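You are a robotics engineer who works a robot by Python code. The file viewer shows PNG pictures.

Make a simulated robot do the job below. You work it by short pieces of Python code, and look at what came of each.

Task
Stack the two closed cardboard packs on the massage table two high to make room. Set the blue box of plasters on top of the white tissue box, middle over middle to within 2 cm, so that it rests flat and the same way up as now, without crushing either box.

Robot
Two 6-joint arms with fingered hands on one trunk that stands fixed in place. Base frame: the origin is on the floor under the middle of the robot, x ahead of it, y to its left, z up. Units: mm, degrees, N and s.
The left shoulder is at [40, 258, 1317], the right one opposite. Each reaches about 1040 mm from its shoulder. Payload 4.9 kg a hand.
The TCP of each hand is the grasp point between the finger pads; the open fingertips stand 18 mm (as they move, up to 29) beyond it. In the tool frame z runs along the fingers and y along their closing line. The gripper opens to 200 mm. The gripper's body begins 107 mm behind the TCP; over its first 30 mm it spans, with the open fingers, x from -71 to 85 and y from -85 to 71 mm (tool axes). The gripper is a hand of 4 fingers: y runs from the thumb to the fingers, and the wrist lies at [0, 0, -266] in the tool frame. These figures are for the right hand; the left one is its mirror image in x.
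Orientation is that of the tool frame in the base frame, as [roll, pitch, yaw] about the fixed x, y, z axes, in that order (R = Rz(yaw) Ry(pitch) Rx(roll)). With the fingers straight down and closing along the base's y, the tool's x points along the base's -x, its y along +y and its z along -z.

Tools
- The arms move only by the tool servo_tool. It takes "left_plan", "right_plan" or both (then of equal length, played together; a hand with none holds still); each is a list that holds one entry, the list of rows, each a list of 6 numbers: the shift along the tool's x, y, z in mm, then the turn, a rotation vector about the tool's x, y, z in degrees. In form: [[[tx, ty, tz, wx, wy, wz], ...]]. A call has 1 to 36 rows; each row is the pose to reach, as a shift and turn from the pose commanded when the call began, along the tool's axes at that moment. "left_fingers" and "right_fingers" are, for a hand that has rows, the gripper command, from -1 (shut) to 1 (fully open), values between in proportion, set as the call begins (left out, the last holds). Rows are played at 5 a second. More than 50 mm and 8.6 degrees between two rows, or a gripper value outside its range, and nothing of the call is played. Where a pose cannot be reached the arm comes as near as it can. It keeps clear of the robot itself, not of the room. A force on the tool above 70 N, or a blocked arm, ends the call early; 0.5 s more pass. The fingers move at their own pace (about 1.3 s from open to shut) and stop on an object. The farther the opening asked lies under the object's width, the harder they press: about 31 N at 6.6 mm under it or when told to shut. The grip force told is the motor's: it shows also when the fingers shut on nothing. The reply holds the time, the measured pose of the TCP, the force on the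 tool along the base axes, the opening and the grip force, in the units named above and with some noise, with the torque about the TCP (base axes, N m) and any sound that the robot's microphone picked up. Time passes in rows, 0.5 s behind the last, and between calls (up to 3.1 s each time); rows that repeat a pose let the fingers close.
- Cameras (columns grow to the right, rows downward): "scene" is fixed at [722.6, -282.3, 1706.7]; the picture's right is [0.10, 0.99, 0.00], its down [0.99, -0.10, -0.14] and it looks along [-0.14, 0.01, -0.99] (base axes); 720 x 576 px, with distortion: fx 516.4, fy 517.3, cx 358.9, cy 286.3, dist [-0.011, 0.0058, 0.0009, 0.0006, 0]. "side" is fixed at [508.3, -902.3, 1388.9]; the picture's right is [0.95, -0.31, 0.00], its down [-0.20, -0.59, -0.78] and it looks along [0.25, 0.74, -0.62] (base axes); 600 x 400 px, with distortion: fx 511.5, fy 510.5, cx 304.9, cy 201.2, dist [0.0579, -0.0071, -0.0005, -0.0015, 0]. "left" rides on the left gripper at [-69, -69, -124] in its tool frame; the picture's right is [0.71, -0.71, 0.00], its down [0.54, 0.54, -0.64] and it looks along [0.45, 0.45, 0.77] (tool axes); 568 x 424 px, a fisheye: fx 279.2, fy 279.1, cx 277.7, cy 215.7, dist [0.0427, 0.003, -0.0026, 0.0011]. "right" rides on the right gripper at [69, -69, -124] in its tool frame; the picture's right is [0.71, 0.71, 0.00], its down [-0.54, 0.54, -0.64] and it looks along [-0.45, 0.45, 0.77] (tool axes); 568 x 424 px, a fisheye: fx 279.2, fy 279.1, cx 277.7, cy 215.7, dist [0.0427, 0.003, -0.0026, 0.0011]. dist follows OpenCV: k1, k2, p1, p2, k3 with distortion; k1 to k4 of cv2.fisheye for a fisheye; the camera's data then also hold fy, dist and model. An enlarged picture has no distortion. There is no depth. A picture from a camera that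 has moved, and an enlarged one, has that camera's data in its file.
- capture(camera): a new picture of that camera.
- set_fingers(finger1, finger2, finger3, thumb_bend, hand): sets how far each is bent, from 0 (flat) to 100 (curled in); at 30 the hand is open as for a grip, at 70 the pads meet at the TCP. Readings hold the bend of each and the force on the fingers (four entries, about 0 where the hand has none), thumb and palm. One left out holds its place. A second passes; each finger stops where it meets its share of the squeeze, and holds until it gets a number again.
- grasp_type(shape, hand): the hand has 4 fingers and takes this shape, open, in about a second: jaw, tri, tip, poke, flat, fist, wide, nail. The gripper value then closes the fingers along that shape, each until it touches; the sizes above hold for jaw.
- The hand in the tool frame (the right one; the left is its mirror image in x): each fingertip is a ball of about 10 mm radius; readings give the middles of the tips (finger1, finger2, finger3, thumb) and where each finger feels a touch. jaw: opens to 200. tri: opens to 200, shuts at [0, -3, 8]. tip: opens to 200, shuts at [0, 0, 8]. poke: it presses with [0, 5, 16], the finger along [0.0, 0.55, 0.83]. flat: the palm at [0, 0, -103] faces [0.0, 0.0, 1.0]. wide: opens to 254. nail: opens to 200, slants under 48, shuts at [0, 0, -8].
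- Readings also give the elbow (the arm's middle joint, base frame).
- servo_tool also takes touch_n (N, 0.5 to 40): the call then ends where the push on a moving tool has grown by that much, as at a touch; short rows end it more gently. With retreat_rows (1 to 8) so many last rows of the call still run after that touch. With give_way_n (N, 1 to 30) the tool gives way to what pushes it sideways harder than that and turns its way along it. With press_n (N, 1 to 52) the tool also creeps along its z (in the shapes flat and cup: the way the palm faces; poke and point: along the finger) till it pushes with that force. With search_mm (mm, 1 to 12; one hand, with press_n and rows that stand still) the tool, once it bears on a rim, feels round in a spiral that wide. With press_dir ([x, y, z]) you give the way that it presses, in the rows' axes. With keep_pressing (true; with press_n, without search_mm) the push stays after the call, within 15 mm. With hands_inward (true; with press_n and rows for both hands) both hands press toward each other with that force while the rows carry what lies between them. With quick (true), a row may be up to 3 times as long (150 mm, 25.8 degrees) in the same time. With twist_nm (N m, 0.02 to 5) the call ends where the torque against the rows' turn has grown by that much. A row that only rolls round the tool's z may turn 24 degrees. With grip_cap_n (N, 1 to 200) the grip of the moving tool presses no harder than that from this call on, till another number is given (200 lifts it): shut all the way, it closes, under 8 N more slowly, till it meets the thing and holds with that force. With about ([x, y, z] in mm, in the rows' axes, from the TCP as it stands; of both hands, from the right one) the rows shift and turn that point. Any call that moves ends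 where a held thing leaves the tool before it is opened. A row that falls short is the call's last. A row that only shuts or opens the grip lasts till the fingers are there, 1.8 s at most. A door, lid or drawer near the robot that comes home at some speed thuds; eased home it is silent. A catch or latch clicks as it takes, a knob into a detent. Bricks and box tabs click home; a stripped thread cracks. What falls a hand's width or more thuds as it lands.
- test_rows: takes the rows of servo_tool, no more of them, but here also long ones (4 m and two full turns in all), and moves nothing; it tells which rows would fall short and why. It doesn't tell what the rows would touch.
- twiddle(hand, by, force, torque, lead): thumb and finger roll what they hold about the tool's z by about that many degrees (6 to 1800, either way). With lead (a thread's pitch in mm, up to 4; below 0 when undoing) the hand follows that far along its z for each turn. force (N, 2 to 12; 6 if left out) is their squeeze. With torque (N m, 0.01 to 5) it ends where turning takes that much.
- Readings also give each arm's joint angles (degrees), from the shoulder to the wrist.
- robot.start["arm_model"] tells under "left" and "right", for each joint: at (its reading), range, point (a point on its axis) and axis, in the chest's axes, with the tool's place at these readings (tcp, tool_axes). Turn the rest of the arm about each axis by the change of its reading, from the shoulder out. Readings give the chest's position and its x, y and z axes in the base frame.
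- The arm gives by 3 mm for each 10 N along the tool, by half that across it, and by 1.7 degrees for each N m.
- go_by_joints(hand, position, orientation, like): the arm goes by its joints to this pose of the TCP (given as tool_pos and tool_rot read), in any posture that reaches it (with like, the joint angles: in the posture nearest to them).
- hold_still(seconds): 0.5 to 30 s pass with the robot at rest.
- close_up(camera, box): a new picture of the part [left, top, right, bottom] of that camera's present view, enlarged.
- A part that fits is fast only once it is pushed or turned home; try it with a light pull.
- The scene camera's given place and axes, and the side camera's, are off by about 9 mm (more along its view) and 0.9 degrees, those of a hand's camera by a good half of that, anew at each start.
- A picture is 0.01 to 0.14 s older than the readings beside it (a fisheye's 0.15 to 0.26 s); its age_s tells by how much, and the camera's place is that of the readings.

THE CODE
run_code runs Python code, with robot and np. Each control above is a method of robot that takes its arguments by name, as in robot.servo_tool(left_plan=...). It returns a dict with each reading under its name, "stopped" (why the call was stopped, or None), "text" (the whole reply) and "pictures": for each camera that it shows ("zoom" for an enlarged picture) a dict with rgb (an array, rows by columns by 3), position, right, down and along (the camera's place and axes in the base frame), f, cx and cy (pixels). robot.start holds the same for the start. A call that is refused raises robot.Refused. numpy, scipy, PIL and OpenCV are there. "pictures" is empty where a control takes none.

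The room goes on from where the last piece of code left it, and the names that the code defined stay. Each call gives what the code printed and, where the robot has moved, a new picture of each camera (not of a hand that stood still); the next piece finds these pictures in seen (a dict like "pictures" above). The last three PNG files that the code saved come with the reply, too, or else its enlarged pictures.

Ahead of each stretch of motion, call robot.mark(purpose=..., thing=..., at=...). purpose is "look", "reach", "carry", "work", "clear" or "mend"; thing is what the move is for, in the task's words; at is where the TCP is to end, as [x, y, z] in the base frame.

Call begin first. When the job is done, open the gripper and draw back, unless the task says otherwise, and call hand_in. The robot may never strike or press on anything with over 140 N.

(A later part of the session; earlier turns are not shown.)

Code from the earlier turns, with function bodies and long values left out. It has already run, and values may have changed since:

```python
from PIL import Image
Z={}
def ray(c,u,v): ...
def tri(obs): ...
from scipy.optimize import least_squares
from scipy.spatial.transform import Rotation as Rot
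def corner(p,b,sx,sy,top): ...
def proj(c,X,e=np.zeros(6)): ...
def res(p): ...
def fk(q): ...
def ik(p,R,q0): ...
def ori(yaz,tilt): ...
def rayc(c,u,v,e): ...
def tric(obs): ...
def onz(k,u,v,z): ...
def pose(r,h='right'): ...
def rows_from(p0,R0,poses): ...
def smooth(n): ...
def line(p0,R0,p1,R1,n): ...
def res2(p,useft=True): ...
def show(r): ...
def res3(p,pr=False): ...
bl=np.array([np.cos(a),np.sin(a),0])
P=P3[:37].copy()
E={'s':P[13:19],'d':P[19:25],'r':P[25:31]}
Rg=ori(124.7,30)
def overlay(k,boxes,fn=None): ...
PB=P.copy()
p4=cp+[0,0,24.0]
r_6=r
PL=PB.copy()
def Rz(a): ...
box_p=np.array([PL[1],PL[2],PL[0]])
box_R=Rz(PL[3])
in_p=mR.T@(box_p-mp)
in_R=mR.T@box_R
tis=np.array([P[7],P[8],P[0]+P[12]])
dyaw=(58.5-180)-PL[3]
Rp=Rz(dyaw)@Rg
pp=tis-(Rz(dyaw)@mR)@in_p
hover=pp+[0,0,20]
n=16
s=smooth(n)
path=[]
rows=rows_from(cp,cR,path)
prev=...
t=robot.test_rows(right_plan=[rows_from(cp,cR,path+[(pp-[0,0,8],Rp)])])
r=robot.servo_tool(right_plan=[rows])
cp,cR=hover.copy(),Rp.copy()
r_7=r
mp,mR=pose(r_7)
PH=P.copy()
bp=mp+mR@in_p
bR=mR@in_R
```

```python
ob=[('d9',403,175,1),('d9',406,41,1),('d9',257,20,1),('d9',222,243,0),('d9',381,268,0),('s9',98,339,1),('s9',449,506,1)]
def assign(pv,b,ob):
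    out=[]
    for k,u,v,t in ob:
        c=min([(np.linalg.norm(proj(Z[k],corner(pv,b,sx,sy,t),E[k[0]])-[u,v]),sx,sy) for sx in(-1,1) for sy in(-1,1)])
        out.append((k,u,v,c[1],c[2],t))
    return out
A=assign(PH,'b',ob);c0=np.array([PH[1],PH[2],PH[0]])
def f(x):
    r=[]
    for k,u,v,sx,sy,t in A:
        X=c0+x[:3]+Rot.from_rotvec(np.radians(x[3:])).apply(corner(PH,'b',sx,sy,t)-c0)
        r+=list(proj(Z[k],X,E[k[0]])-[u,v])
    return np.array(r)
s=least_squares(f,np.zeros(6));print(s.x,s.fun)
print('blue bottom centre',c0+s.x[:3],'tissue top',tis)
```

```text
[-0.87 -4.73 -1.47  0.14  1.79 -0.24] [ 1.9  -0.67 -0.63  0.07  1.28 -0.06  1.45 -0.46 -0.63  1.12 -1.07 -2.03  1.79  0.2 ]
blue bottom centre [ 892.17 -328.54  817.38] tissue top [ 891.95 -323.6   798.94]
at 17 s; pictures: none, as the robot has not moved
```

```python
dz=[4,8,11.5,14,15.5,16.7,17.9,19.1,20.3,21.5,22.7,23.9]
fr=[0.35,0.7,0.92,1]+[1]*8
path=[(cp+np.array([-0.3*a,5.0*a,-d]),Rp) for d,a in zip(dz,fr)]
robot.mark(purpose='carry',thing='blue box of plasters',at=[float(cp[0]),float(cp[1]+5),862.0])
r=robot.servo_tool(right_plan=[rows_from(cp,cR,path)],touch_n=2.2)
show(r);r_8=r
mp,mR=pose(r)
PS=P.copy();PS[0]=tis[2];PS[1:3]=tis[:2];PS[3]=PH[3]
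Z['r10']=robot.close_up(camera='right',box=[130,0,460,300])['pictures']['zoom'];Image.fromarray(Z['r10']['rgb']).save('r10.png')
Z['d10']=robot.close_up(camera='side',box=[365,175,465,295])['pictures']['zoom'];overlay('d10',[(PS,'b'),(P,'t')])
Z['s10']=robot.close_up(camera='scene',box=[270,410,410,535])['pictures']['zoom'];overlay('s10',[(PS,'b'),(P,'t')])
```

```text
stopped stopped in row 9 (right hand): the force on the tool changed by as much as was asked; the commanded pose now lies on the row's line, as far along as the tool got t 19.5
tool_pos [888.5, -313.5, 862.6]
tool_rot [-179.9, 30.0, 148.8]
wrist_force [0.1, 0.1, 0.1]
moment [-0.01, 0.05, -0.01]
grip_width 118.0
grip_force 5.1
bend [50.0, 46.0, 50.0, 44.0]
finger forces [0.2, 6.0, 0.0, 0.0, 5.7, 0.0]
fingertips [[58.5, 0.1, 7.8], [-1.3, 68.9, 7.9], [-58.8, -1.2, 7.0], [-0.5, -74.8, 7.3]]
joint angles [61.2, -1.1, 0.0, 22.9, 0.5, -69.9, -32.6]
tips [array([ 848.5, -289.2,  826.6]), array([ 928.6, -257.2,  856.3]), array([ 934.4, -342.7,  885.9]), array([ 853.2, -379.6,  856.6])]
cmd [ 888.33 -318.53  881.32]
["right joints allow a turn about the tool's z of: [200.0, -140.0]", "stopped in row 9 (right hand): the force on the tool changed by as much as was asked; the commanded pose now lies on the row's line, as far along as the tool got"]
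at 20 s; pictures: scene, right, side, r10.png, d10.png, s10.png
```

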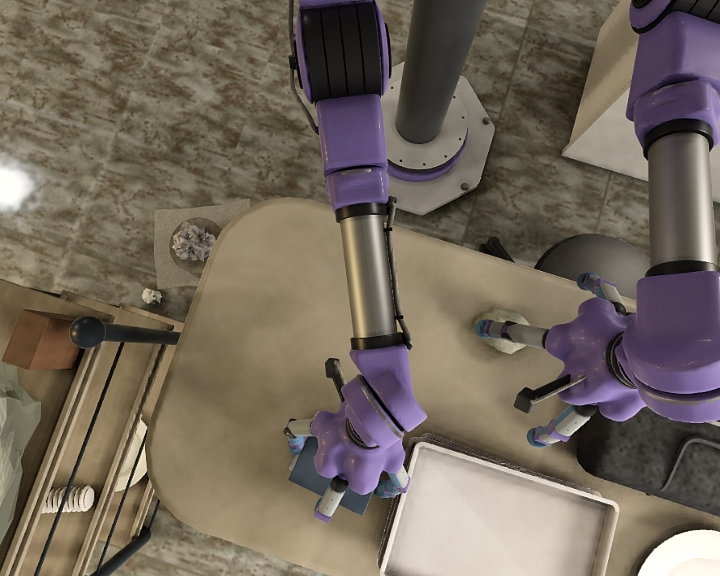

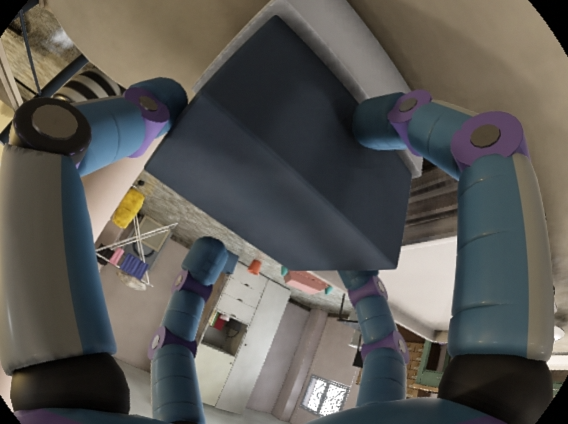

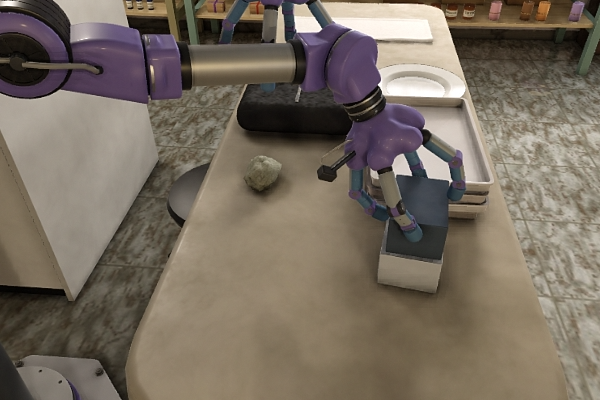

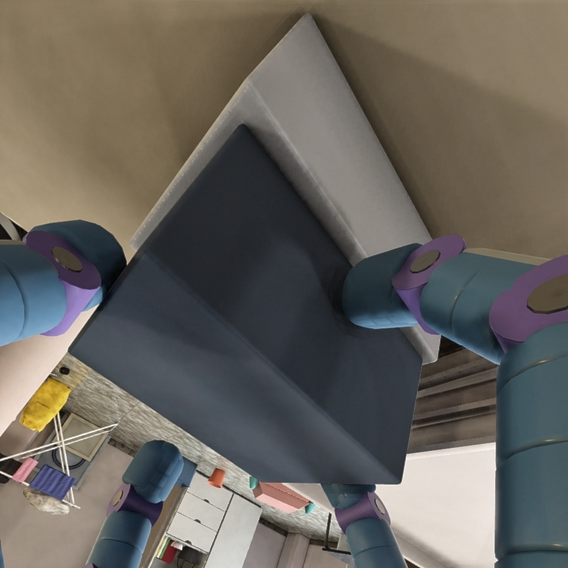

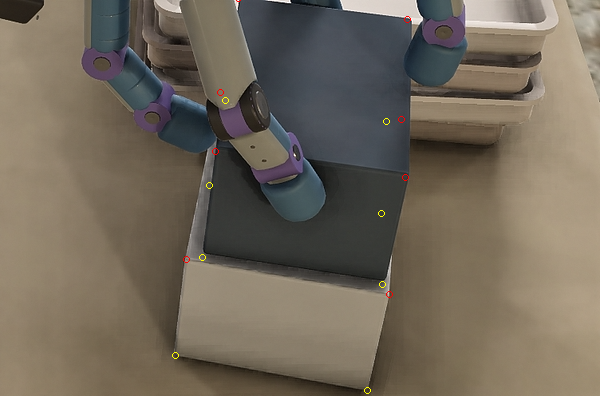

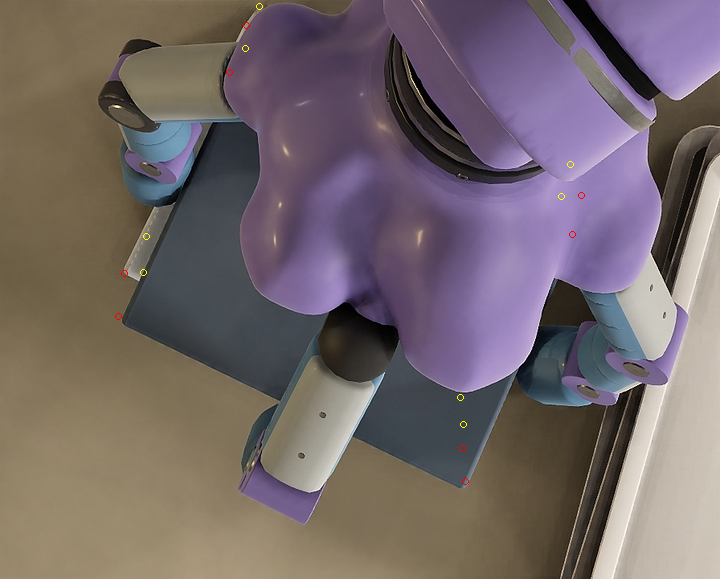

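```python
cp=mp.copy();cR=Rp.copy()
end=np.array([745.0,-350.0,1010.0])
c1=cp+np.array([-8,4,90.0])
path=[(cp,Rp)]*3
for s_ in smooth(9):
    path.append(((1-s_)**2*cp+2*s_*(1-s_)*c1+s_**2*end,Rp))
robot.mark(purpose='clear',thing='blue box of plasters',at=[float(x) for x in end])
r=robot.servo_tool(right_plan=[rows_from(cp,cR,path)],right_fingers=1.0)
cp=end.copy();show(r)
Z['d11']=robot.close_up(camera='side',box=[355,160,475,300])['pictures']['zoom'];overlay('d11',[(PS,'b'),(P,'t')])
Z['s11']=robot.close_up(camera='scene',box=[275,400,405,530])['pictures']['zoom'];overlay('s11',[(PS,'b'),(P,'t')])
```

```text
stopped None t 23.7
tool_pos [742.0, -350.7, 1009.5]
tool_rot [-179.9, 30.1, 148.8]
wrist_force [-0.4, -0.1, -0.1]
moment [0.02, 0.0, 0.0]
grip_width 199.5
grip_force 0.1
bend [30.0, 30.0, 30.0, 30.0]
finger forces [0.0, 0.0, 0.1, 0.1, 0.0, 0.0]
fingertips [[110.3, -0.1, 7.7], [-0.3, 109.6, 9.1], [-110.7, -0.7, 8.1], [-0.4, -110.0, 8.0]]
joint angles [36.0, 3.2, 0.0, 89.5, 30.2, -122.5, -22.4]
tips [array([ 663.6, -303.4,  947.5]), array([ 803. , -259.5, 1001.6]), array([ 827., -403., 1058.]), array([ 688.7, -447. , 1002.9])]
cmd [ 745. -350. 1010.]
["right joints allow a turn about the tool's z of: [190.0, -150.0]"]
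at 24 s; pictures: scene, right, side, d11.png, s11.png
```

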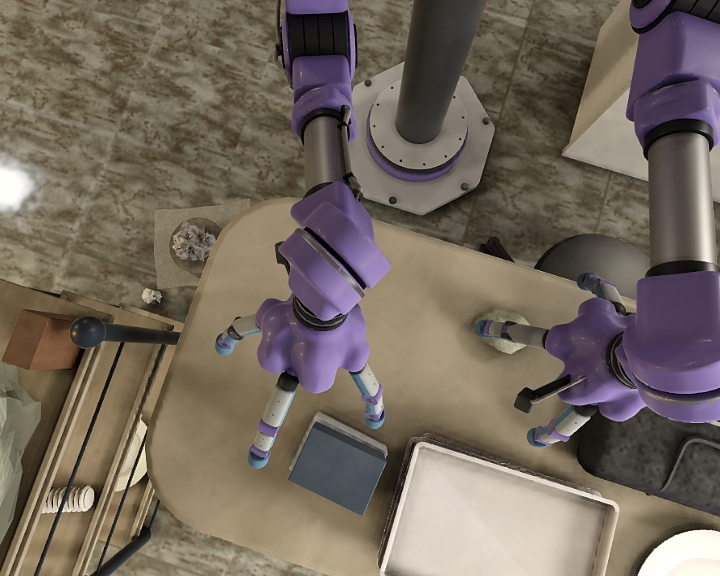

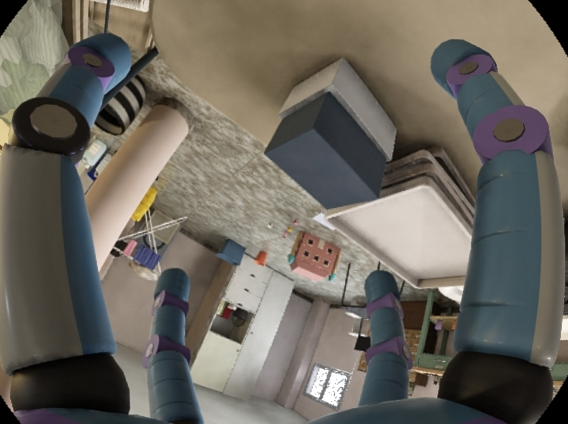

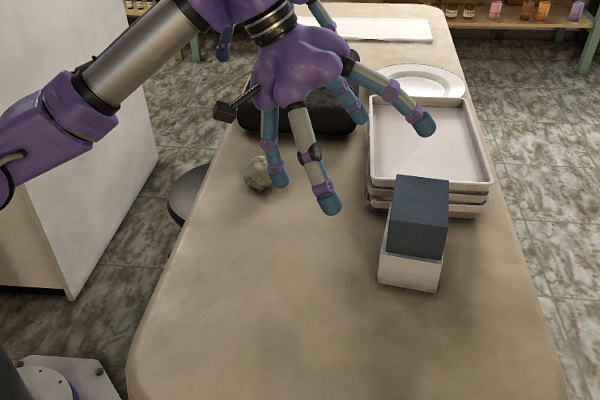

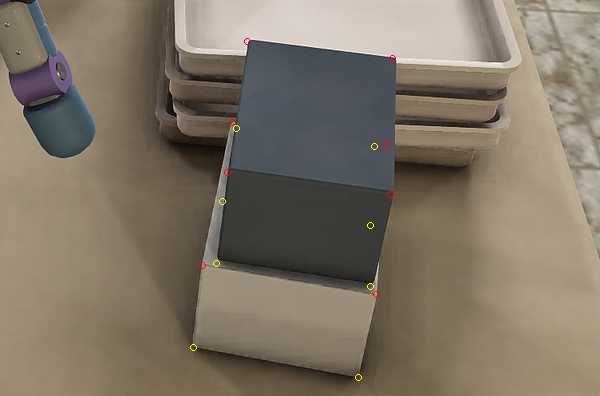

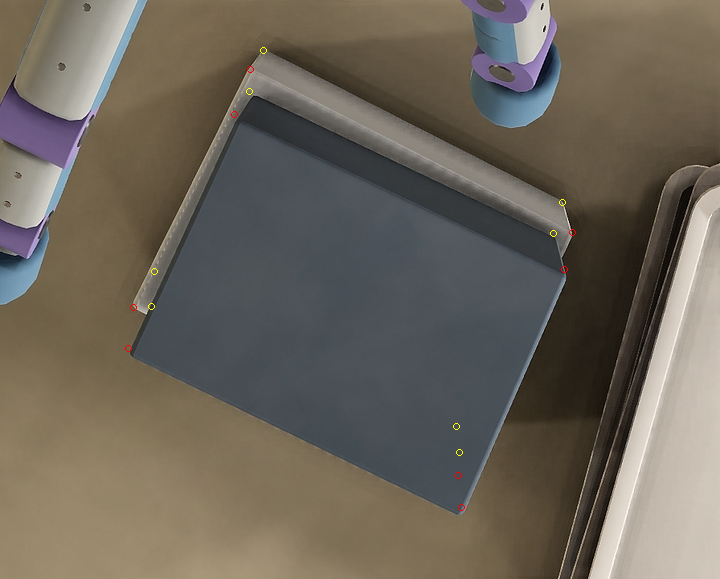

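```python
ob=[('d11',250,40,1),('d11',397,58,1),('d11',394,193,1),('d11',229,170,1),('d11',218,260,0),('d11',374,283,0),
    ('s11',238,121,1),('s11',567,275,1),('s11',459,516,1),('s11',130,354,1),('s11',253,96,0)]
PH=PS.copy();A=assign(PH,'b',ob);c0=np.array([PH[1],PH[2],PH[0]])
s=least_squares(f,np.zeros(6));print('offset mm / turn deg from ideal',s.x,'max resid px',np.abs(s.fun).max())
```

```text
offset mm / turn deg from ideal [ 2.19  0.22  0.69 -0.12 -0.05 -0.44] max resid px 2.6824177835031833
at 24 s; pictures: none, as the robot has not moved
```

Request:
hand_in()

```text
Handed in.
```

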